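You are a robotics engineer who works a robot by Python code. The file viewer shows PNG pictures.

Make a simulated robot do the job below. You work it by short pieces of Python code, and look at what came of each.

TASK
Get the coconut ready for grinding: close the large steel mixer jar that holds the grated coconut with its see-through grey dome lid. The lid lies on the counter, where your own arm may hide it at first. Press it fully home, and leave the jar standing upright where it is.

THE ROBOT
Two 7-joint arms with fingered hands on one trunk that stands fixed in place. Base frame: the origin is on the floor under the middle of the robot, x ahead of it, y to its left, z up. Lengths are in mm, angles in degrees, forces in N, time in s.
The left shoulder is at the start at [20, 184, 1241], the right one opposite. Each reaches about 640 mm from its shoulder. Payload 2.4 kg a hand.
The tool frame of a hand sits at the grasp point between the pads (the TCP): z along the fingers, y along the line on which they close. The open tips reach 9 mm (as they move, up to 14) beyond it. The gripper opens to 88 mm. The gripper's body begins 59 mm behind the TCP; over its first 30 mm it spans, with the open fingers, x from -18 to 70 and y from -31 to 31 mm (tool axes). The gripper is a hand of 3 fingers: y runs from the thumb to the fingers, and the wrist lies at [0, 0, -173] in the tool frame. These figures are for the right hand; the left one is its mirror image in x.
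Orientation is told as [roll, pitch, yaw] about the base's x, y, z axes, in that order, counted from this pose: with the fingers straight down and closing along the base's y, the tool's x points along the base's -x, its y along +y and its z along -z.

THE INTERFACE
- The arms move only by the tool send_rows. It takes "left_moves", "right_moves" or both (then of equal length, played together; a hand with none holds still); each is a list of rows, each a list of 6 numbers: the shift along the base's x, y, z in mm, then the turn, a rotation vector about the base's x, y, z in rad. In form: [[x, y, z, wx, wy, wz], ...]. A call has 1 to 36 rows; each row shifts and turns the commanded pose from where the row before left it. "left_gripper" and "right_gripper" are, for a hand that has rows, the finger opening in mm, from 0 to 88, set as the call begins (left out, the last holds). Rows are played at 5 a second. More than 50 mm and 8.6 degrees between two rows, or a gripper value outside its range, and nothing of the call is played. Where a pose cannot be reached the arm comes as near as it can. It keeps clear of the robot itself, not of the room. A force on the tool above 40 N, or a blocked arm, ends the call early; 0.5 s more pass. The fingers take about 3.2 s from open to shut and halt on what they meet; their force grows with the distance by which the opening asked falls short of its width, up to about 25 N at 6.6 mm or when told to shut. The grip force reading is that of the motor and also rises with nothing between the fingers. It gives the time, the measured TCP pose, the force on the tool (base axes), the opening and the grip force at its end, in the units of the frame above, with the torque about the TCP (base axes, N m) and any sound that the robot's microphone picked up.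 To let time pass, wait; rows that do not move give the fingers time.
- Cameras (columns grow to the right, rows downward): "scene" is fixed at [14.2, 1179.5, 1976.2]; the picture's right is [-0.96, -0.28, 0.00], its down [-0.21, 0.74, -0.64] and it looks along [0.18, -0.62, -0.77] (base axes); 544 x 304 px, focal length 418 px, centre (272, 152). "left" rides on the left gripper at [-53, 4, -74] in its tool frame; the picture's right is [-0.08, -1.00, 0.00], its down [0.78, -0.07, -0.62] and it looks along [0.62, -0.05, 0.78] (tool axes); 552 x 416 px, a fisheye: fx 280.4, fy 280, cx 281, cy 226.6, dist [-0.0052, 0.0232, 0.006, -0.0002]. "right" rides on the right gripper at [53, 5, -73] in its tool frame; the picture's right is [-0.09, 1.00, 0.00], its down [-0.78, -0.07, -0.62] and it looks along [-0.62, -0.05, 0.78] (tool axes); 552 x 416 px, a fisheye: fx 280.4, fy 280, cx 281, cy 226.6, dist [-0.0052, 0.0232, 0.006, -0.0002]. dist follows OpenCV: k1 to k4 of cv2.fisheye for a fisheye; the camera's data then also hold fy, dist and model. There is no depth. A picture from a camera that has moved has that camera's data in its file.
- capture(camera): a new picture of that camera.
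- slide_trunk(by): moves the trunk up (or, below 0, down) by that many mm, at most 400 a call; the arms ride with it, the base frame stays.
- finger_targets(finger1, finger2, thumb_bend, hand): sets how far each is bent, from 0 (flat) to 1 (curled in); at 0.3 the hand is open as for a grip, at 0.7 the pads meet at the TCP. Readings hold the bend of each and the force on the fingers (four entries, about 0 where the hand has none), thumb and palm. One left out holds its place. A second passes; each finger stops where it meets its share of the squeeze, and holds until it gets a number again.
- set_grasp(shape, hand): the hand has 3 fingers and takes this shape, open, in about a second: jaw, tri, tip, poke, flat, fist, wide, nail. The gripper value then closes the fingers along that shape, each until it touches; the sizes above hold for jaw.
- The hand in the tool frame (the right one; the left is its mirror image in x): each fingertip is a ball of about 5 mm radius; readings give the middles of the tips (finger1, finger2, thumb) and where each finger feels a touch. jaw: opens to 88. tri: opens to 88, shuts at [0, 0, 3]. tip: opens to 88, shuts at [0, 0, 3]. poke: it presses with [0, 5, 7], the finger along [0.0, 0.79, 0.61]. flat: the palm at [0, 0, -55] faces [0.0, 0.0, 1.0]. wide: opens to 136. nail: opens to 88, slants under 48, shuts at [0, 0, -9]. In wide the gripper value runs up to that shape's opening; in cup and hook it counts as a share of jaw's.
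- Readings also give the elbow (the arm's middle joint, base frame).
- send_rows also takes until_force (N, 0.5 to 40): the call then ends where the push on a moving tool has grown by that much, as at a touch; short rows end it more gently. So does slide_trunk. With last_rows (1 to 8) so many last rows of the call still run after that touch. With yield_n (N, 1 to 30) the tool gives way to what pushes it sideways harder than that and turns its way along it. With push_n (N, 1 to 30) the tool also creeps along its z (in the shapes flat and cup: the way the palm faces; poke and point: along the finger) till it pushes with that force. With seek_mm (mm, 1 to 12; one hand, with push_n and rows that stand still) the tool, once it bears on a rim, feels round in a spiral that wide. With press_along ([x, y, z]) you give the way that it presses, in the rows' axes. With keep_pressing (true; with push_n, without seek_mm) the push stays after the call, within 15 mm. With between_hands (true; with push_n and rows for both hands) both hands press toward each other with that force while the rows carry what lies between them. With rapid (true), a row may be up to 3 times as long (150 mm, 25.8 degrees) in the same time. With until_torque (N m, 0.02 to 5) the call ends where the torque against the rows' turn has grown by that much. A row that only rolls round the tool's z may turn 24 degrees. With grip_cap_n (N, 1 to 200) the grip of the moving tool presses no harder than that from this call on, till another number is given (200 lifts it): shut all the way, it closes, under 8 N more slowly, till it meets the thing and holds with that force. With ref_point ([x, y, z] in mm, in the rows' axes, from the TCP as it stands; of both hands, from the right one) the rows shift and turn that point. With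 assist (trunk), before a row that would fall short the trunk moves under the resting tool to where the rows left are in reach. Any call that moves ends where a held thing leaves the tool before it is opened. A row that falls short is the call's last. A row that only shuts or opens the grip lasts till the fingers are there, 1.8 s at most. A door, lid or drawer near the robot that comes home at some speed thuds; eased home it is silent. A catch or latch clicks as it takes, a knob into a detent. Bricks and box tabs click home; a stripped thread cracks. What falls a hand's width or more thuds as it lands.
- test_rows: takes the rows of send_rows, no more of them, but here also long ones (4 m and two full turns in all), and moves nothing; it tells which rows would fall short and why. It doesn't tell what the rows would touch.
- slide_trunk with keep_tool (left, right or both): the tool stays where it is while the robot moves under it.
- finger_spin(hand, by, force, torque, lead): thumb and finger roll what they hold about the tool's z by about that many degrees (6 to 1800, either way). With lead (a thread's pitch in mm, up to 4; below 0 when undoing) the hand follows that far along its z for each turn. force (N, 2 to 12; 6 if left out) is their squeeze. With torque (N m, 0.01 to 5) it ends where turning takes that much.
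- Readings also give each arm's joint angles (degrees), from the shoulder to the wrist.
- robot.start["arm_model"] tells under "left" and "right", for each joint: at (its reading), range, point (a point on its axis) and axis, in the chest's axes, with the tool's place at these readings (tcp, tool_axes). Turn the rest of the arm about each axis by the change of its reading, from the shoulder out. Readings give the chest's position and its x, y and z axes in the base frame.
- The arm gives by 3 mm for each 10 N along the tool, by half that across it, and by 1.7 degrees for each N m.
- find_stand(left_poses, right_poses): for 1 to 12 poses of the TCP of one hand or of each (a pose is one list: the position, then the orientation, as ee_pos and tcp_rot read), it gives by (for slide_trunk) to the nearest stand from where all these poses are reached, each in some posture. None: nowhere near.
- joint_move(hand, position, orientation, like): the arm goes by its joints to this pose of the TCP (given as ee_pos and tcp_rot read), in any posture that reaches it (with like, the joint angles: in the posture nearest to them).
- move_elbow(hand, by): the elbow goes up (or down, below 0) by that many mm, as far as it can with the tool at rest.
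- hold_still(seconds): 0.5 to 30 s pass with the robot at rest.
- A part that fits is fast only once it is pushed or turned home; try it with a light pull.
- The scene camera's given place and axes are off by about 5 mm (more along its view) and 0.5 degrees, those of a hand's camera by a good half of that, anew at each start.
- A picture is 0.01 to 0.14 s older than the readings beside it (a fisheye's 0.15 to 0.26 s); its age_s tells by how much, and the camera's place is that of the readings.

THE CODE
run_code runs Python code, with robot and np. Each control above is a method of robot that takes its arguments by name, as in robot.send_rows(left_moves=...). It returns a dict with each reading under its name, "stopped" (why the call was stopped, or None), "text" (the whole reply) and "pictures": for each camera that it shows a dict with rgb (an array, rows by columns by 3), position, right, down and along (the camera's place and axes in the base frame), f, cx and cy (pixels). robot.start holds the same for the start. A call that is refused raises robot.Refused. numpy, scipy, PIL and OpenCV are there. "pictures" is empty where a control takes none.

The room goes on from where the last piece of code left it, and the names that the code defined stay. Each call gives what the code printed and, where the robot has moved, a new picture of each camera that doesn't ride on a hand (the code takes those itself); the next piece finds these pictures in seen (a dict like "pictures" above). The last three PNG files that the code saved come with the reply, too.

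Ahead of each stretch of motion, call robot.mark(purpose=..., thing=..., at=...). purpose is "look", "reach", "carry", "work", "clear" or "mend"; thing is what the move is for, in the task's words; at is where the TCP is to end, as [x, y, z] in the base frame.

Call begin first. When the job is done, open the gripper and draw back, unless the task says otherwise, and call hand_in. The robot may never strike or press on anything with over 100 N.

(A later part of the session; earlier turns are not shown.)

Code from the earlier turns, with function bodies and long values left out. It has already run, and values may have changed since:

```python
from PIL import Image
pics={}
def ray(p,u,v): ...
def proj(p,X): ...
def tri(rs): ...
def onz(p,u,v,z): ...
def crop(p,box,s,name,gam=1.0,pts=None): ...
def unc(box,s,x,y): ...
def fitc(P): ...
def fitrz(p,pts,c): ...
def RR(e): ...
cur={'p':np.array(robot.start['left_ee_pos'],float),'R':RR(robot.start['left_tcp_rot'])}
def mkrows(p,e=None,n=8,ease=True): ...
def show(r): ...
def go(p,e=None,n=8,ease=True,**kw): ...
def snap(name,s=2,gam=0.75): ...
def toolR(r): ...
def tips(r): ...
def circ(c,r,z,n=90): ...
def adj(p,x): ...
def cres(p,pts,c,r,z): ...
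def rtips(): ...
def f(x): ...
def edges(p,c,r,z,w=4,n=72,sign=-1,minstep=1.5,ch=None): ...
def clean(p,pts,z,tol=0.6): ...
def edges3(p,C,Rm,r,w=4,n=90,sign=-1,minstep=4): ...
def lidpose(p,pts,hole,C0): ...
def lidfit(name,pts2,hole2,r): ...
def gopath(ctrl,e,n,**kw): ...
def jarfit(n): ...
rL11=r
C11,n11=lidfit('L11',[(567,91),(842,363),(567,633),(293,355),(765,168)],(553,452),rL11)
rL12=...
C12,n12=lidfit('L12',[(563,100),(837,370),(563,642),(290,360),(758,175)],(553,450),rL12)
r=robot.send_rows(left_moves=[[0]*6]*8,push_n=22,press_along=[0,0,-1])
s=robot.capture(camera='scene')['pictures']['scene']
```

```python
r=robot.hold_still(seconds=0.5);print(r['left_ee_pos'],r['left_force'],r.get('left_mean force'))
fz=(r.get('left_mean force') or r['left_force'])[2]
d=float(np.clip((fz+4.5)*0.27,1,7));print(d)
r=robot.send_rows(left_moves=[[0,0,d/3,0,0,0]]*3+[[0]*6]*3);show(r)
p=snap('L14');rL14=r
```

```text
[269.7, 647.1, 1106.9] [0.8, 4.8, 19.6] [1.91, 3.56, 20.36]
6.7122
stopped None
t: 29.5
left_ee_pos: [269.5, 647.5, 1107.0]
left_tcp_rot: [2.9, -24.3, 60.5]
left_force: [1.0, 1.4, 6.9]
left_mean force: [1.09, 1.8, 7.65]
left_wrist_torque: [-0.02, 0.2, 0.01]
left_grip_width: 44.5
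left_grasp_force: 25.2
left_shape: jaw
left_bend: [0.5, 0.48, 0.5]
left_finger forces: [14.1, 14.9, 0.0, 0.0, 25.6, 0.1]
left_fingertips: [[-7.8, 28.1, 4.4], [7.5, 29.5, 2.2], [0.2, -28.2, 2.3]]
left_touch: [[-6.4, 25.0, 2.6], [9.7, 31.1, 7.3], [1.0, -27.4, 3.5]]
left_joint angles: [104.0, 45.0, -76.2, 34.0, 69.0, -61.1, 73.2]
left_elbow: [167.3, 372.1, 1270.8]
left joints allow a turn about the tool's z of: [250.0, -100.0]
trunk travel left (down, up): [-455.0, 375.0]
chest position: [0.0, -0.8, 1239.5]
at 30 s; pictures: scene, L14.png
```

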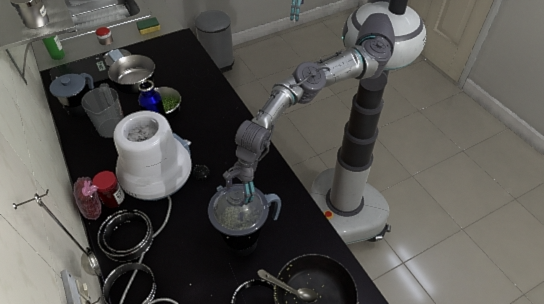

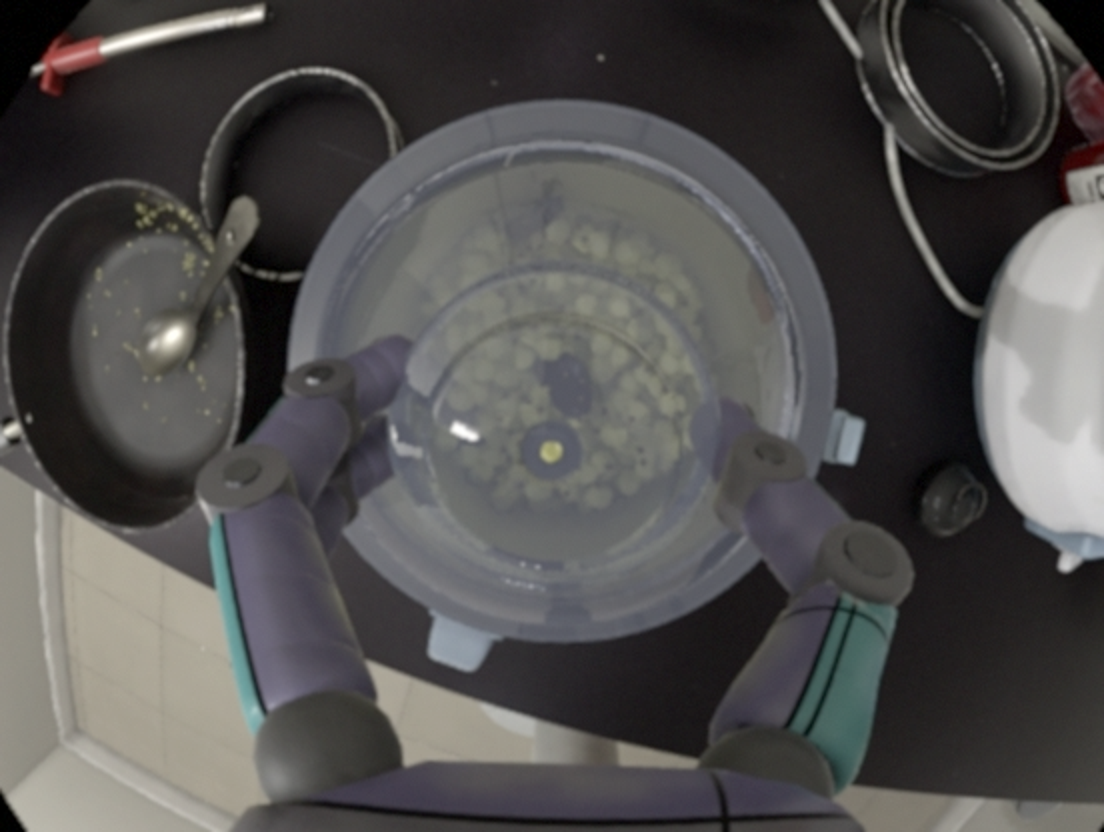

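```python
r=robot.send_rows(left_moves=[[0,0,2,0,0,0]]*3+[[0]*6]*3);show(r)
p=snap('L15');rL15=r
s=robot.capture(camera='scene')['pictures']['scene'];crop(s,(190,150,290,265),9,'b.png',0.7)
```

```text
stopped None
t: 30.8
left_ee_pos: [270.0, 648.4, 1109.1]
left_tcp_rot: [2.7, -24.5, 60.8]
left_force: [0.0, -0.6, -8.2]
left_mean force: [-0.22, -0.19, -8.27]
left_wrist_torque: [-0.05, 0.04, -0.03]
left_grip_width: 44.2
left_grasp_force: 25.0
left_shape: jaw
left_bend: [0.5, 0.49, 0.5]
left_finger forces: [13.0, 11.1, 0.0, 0.1, 23.1, 0.0]
left_fingertips: [[-7.8, 28.1, 4.4], [8.4, 29.4, 3.7], [0.2, -28.2, 2.3]]
left_touch: [[-7.1, 24.7, 3.0], [7.9, 28.1, 4.8], [0.6, -26.1, 2.6]]
left_joint angles: [104.5, 45.3, -76.4, 33.5, 68.8, -61.5, 73.5]
left_elbow: [165.3, 371.4, 1271.3]
left joints allow a turn about the tool's z of: [250.0, -100.0]
trunk travel left (down, up): [-455.0, 375.0]
chest position: [-0.2, 1.0, 1241.1]
at 31 s; pictures: scene, L15.png, b.png
```

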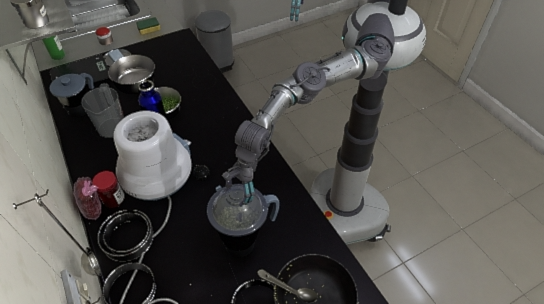

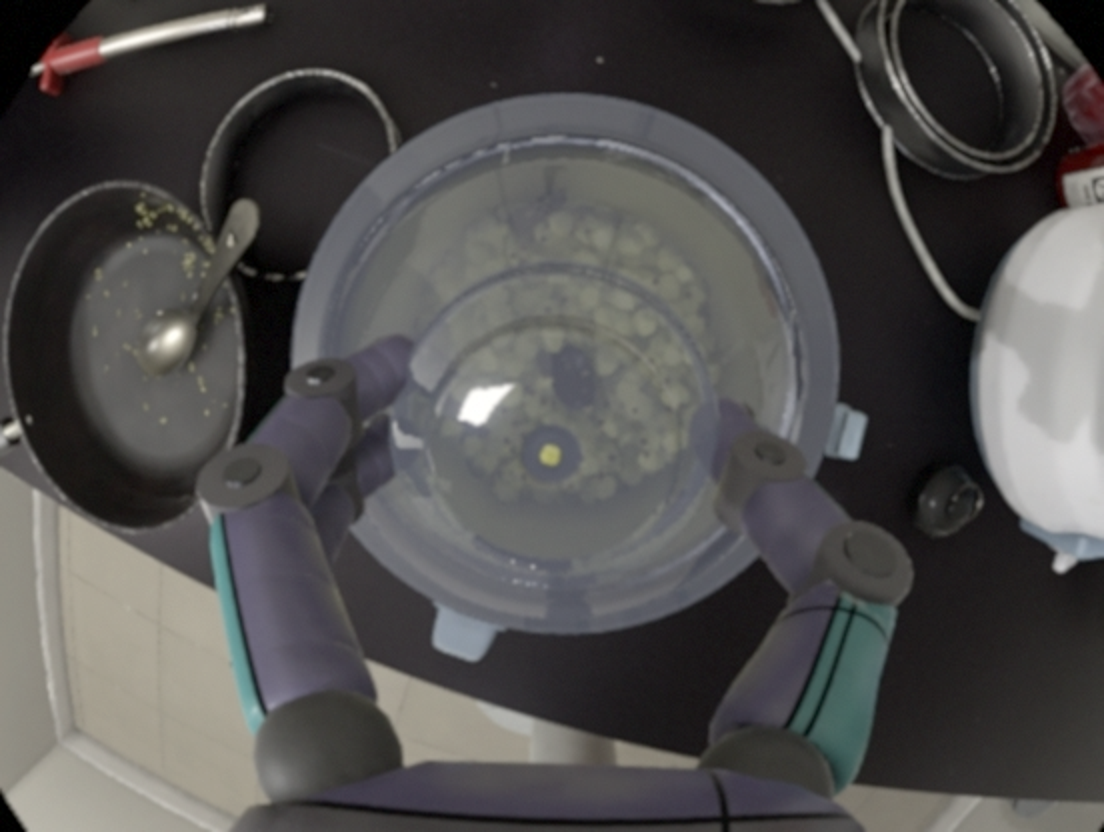

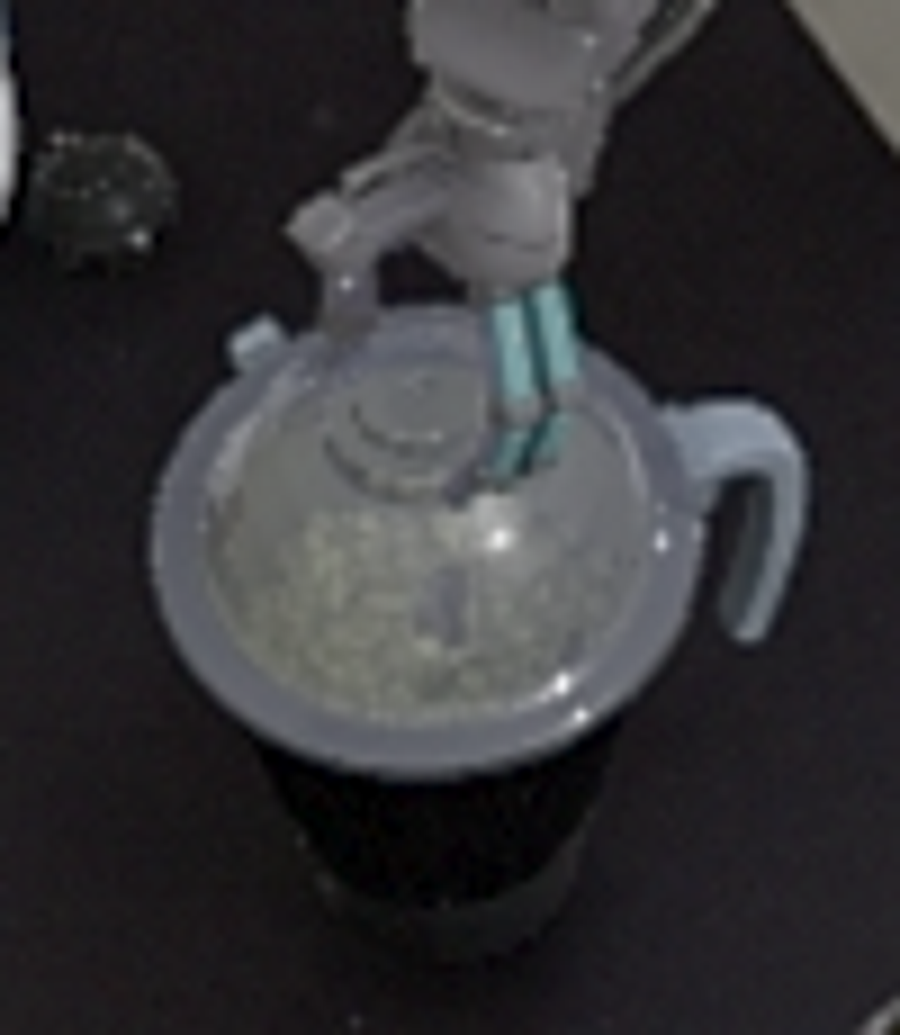

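```python
C15,n15=lidfit('L15',[(566,93),(840,363),(566,635),(292,355),(763,170)],(550,455),rL15)
sh=-(n15-n12)[:2]*255;print(sh)
sh=sh*min(1,6/np.linalg.norm(sh))
robot.mark(purpose='work',thing='large steel mixer jar',at=[270+float(sh[0]),648+float(sh[1]),1107])
ax=np.array([np.sin(np.radians(61)),-np.cos(np.radians(61)),0])*np.radians(0.8)
r=robot.send_rows(left_moves=[[0,0,-2.5,0,0,0]]+[[float(sh[0]/3),float(sh[1]/3),-0.7]+list(map(float,ax/3))]*3+[[0]*6]*2);show(r)
p=snap('L16');rL16=r
s=robot.capture(camera='scene')['pictures']['scene'];crop(s,(190,150,290,265),9,'b.png',0.7)
```

```text
L15 71 C [ 269.   648.5 1048.4] n [-0.027 -0.017  0.999] tilt 1.8 in tool [25.5 -1.7 55. ] [-0.389  0.058 -0.92 ] lean if level 23.1
[6.8113529 6.1767287]
stopped None
t: 32.1
left_ee_pos: [272.5, 652.1, 1108.7]
left_tcp_rot: [3.3, -25.2, 60.4]
left_force: [0.8, 1.7, 3.2]
left_mean force: [0.01, 1.39, 3.55]
left_wrist_torque: [0.04, 0.3, -0.02]
left_grip_width: 44.7
left_grasp_force: 25.4
left_shape: jaw
left_bend: [0.5, 0.49, 0.5]
left_finger forces: [13.5, 18.0, 0.1, 0.1, 23.9, 0.1]
left_fingertips: [[-7.8, 28.1, 4.4], [7.9, 29.4, 1.3], [0.2, -28.2, 2.3]]
left_touch: [[-7.6, 24.9, 2.3], [10.1, 29.6, 6.0], [1.2, -26.2, 1.4]]
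left_joint angles: [102.8, 46.7, -76.1, 29.5, 68.4, -61.3, 76.0]
left_elbow: [160.7, 376.7, 1270.7]
left joints allow a turn about the tool's z of: [250.0, -90.0]
trunk travel left (down, up): [-455.0, 375.0]
chest position: [-0.3, -0.9, 1241.4]
at 32 s; pictures: scene, L16.png, b.png
```

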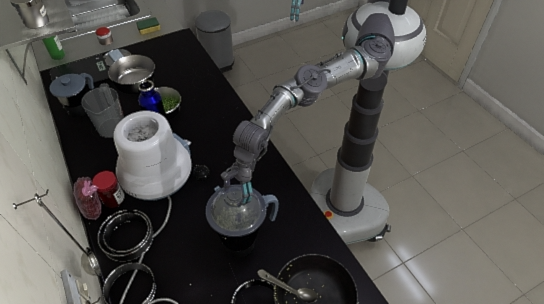

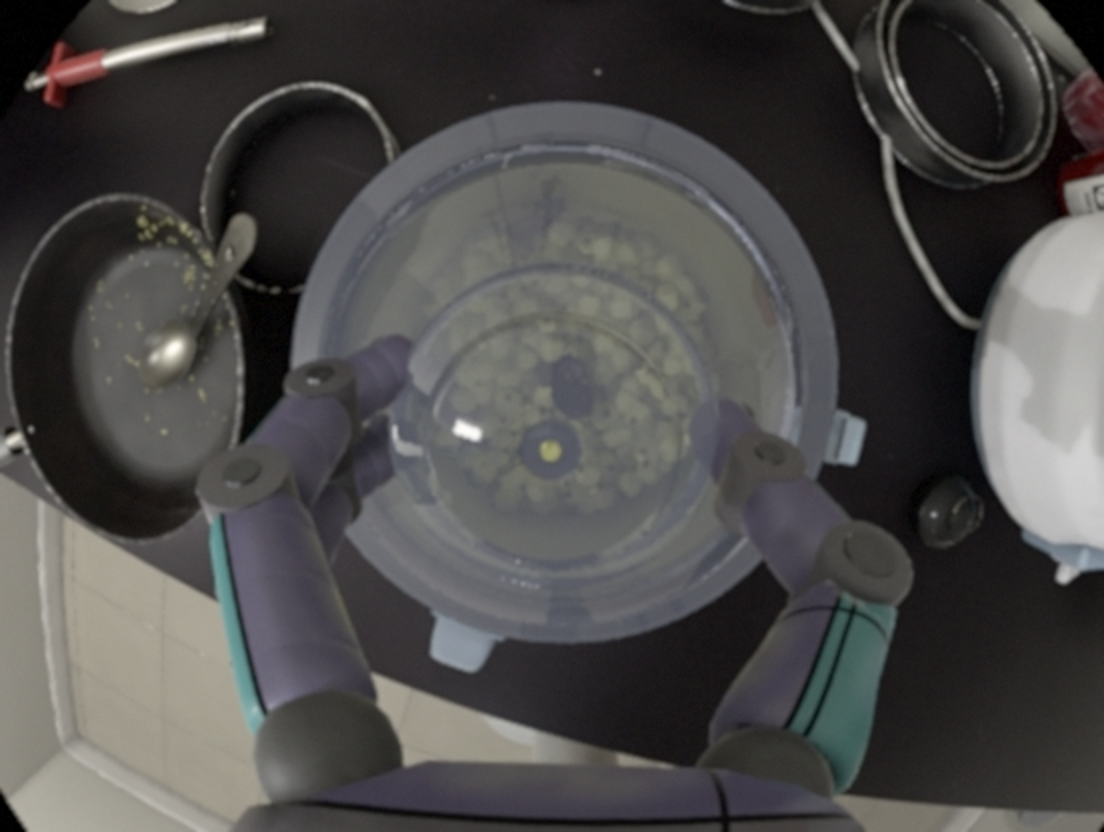

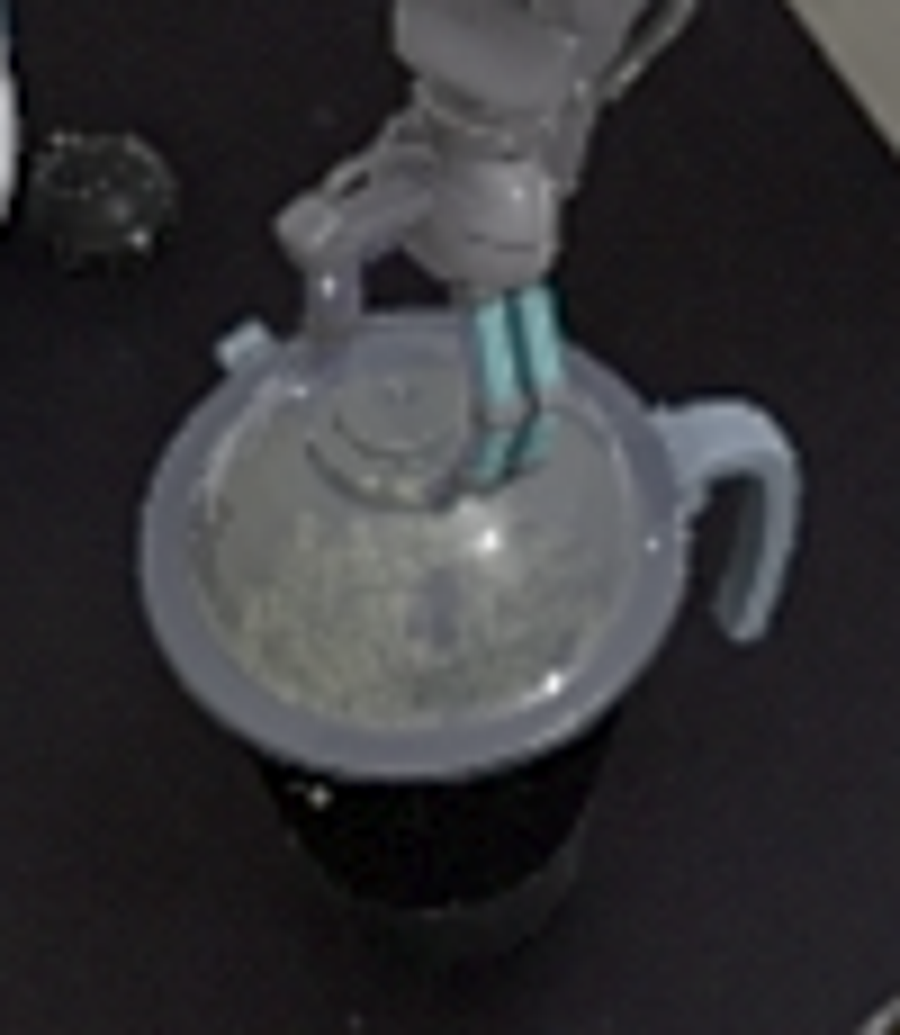

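```python
C16,n16=lidfit('L16',[(563,100),(838,370),(563,642),(291,360),(758,175)],(550,450),rL16)
robot.mark(purpose='clear',thing='see-through grey dome lid',at=[225,555,1215])
r=robot.send_rows(left_moves=[[0]*6]*4,left_gripper=80);show(r)
if r['left_grip_width']>62:
    cur['p']=np.array(r['left_ee_pos'],float);cur['R']=RR(r['left_tcp_rot'])
    r=gopath([[262,632,1175],[225,555,1215]],[2,-28,60],9)
    p=snap('L17');rL17=r
    s=robot.capture(camera='scene')['pictures']['scene'];crop(s,(190,150,290,265),9,'b.png',0.7)
    Image.fromarray(np.vstack([pics['scene']['rgb'],s['rgb']])).resize((1088,1216),Image.LANCZOS).save('a.png')
```

```text
L16 70 C [ 274.2  649.6 1048. ] n [-0.011 -0.005  1.   ] tilt 0.7 in tool [27.1 -5.9 54.1] [-0.417  0.059 -0.907] lean if level 24.9
stopped None
t: 34.9
left_ee_pos: [272.3, 652.4, 1108.4]
left_tcp_rot: [3.3, -25.2, 60.4]
left_force: [-0.4, 0.3, 0.1]
left_mean force: [0.13, 0.36, -0.29]
left_wrist_torque: [-0.01, 0.01, 0.01]
left_grip_width: 79.0
left_grasp_force: 0.0
left_shape: jaw
left_bend: [0.33, 0.33, 0.34]
left_finger forces: [0.0, 0.1, 0.0, 0.0, 0.0, 0.0]
left_fingertips: [[-7.2, 44.9, 3.9], [8.0, 45.9, 3.4], [-0.4, -45.8, 2.2]]
left_joint angles: [102.8, 46.9, -76.1, 29.2, 68.4, -61.4, 76.1]
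left_elbow: [164.7, 377.3, 1267.8]
left joints allow a turn about the tool's z of: [250.0, -90.0]
trunk travel left (down, up): [-455.0, 375.0]
chest position: [-0.2, -0.9, 1241.4]
stopped None
t: 37.1
left_ee_pos: [224.7, 554.2, 1214.9]
left_tcp_rot: [1.1, -28.1, 60.9]
left_force: [0.8, 0.6, 0.7]
left_wrist_torque: [-0.05, -0.02, 0.03]
left_grip_width: 79.0
left_grasp_force: 0.0
left_shape: jaw
left_bend: [0.33, 0.33, 0.34]
left_finger forces: [0.0, 0.0, 0.0, 0.0, 0.1, 0.0]
left_fingertips: [[-7.2, 44.9, 3.9], [8.0, 45.9, 3.4], [-0.4, -45.8, 2.2]]
left_joint angles: [130.4, 12.2, -87.2, 89.4, 67.9, -57.8, 47.5]
left_elbow: [195.6, 258.6, 1388.8]
left joints allow a turn about the tool's z of: [270.0, -120.0]
trunk travel left (down, up): [-455.0, 375.0]
chest position: [-0.3, -1.1, 1241.1]
at 37 s; pictures: scene, L17.png, b.png, a.png
```

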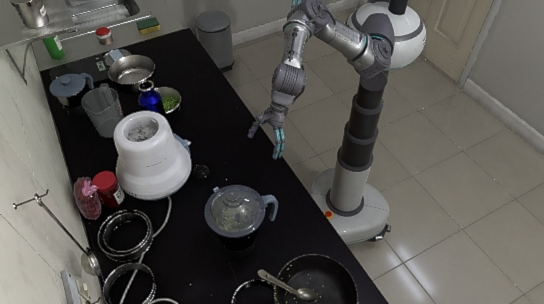

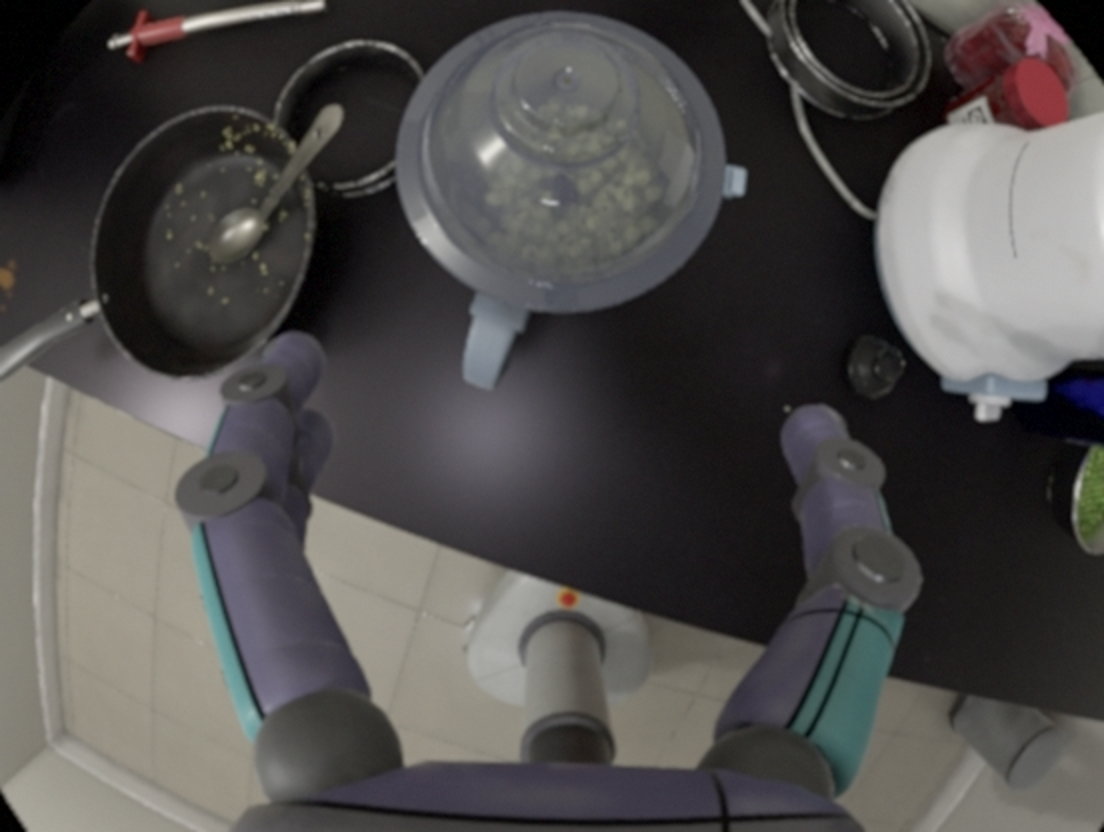

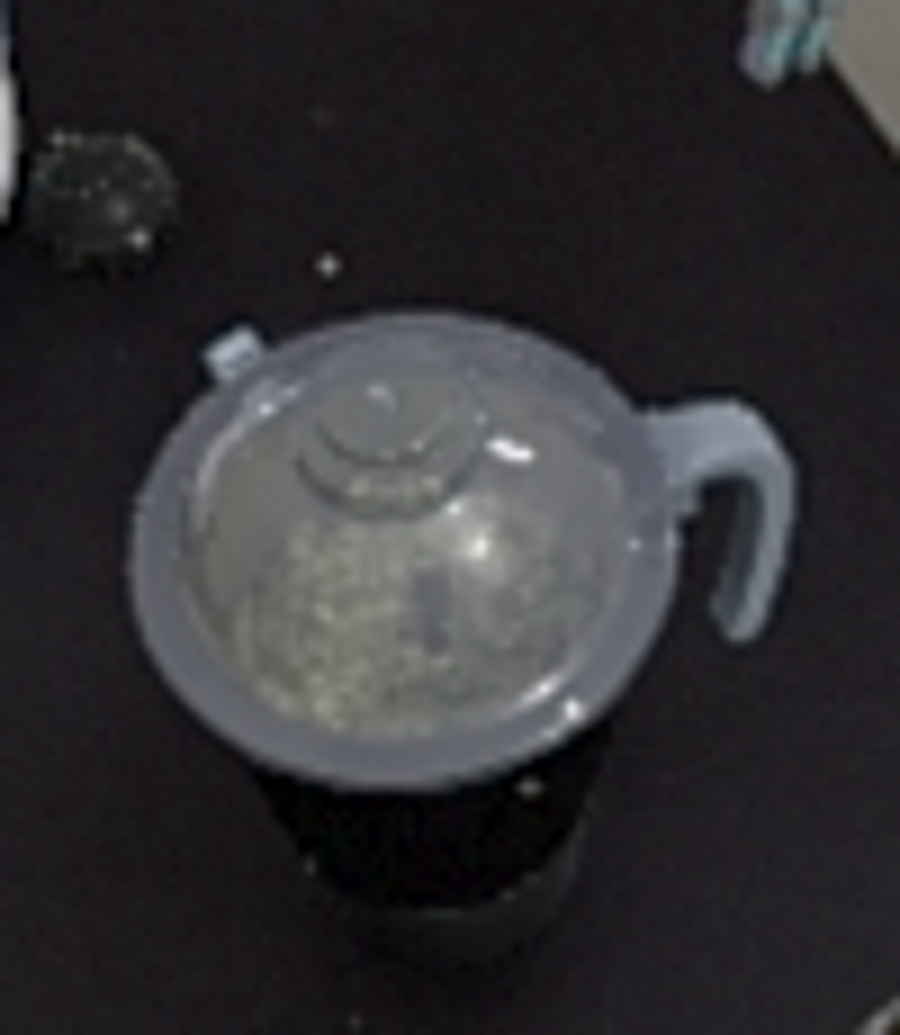

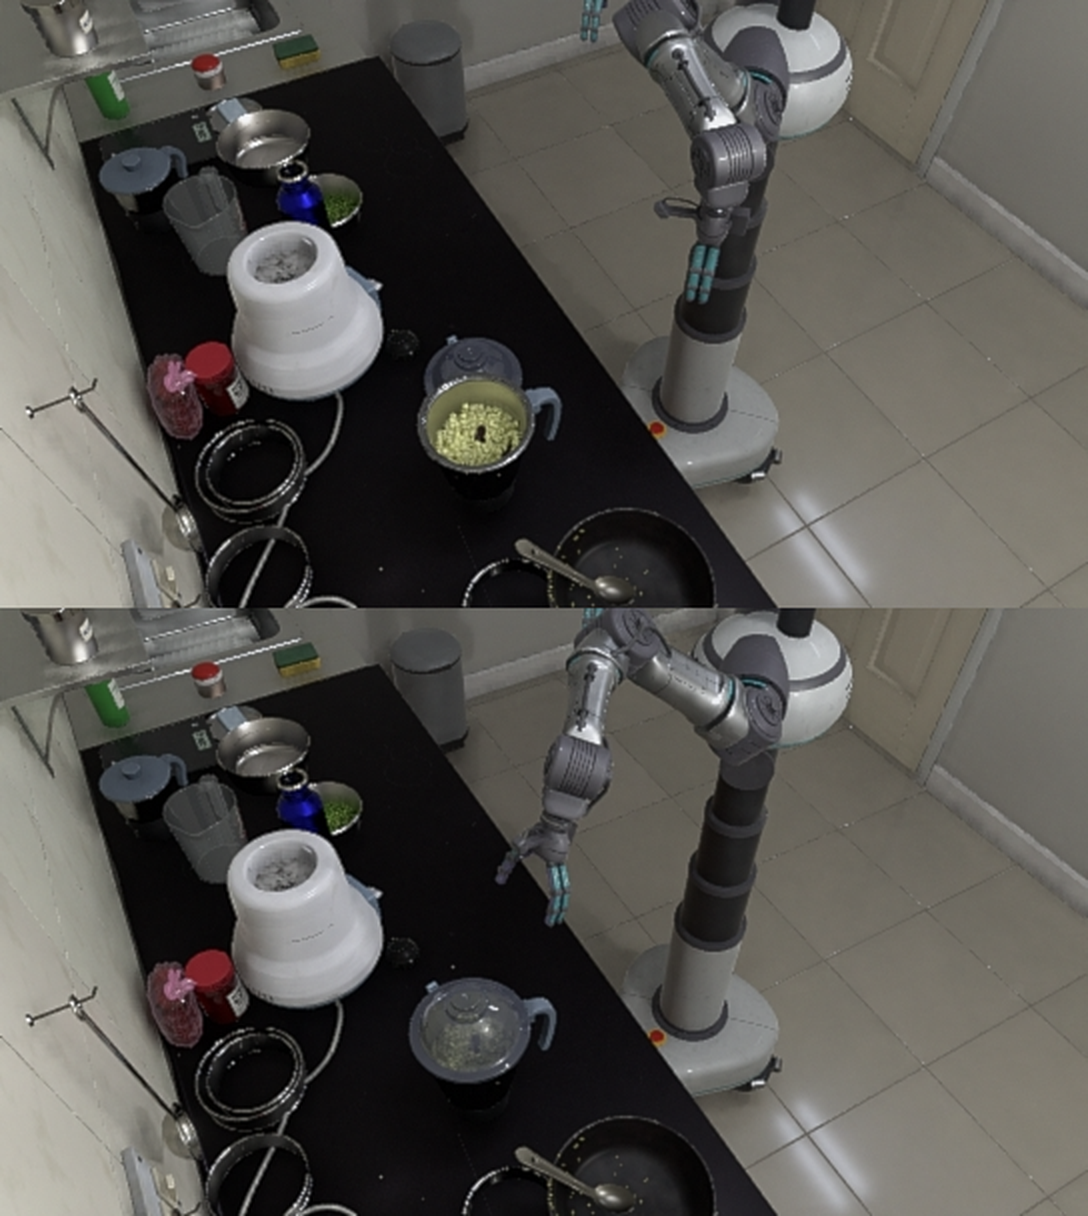

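```python
C17,n17=lidfit('L17',[(562,11),(726,160),(560,313),(396,165),(680,65)],(567,76),dict(rL17,left_ee_pos=[277,654,1106]))
print(C17-C12)
```

```text
L17 55 C [ 273.8  651.6 1045.9] n [-0.003 -0.015  1.   ] tilt 0.9 in tool [31.6  0.6 51.3] [-0.458  0.012 -0.889] lean if level 27.3
[ 4.99922313  5.64347189 -0.39755723]
at 37 s; pictures: none, as the robot has not moved
```

Request:
hand_in()

```text
Handed in.
```

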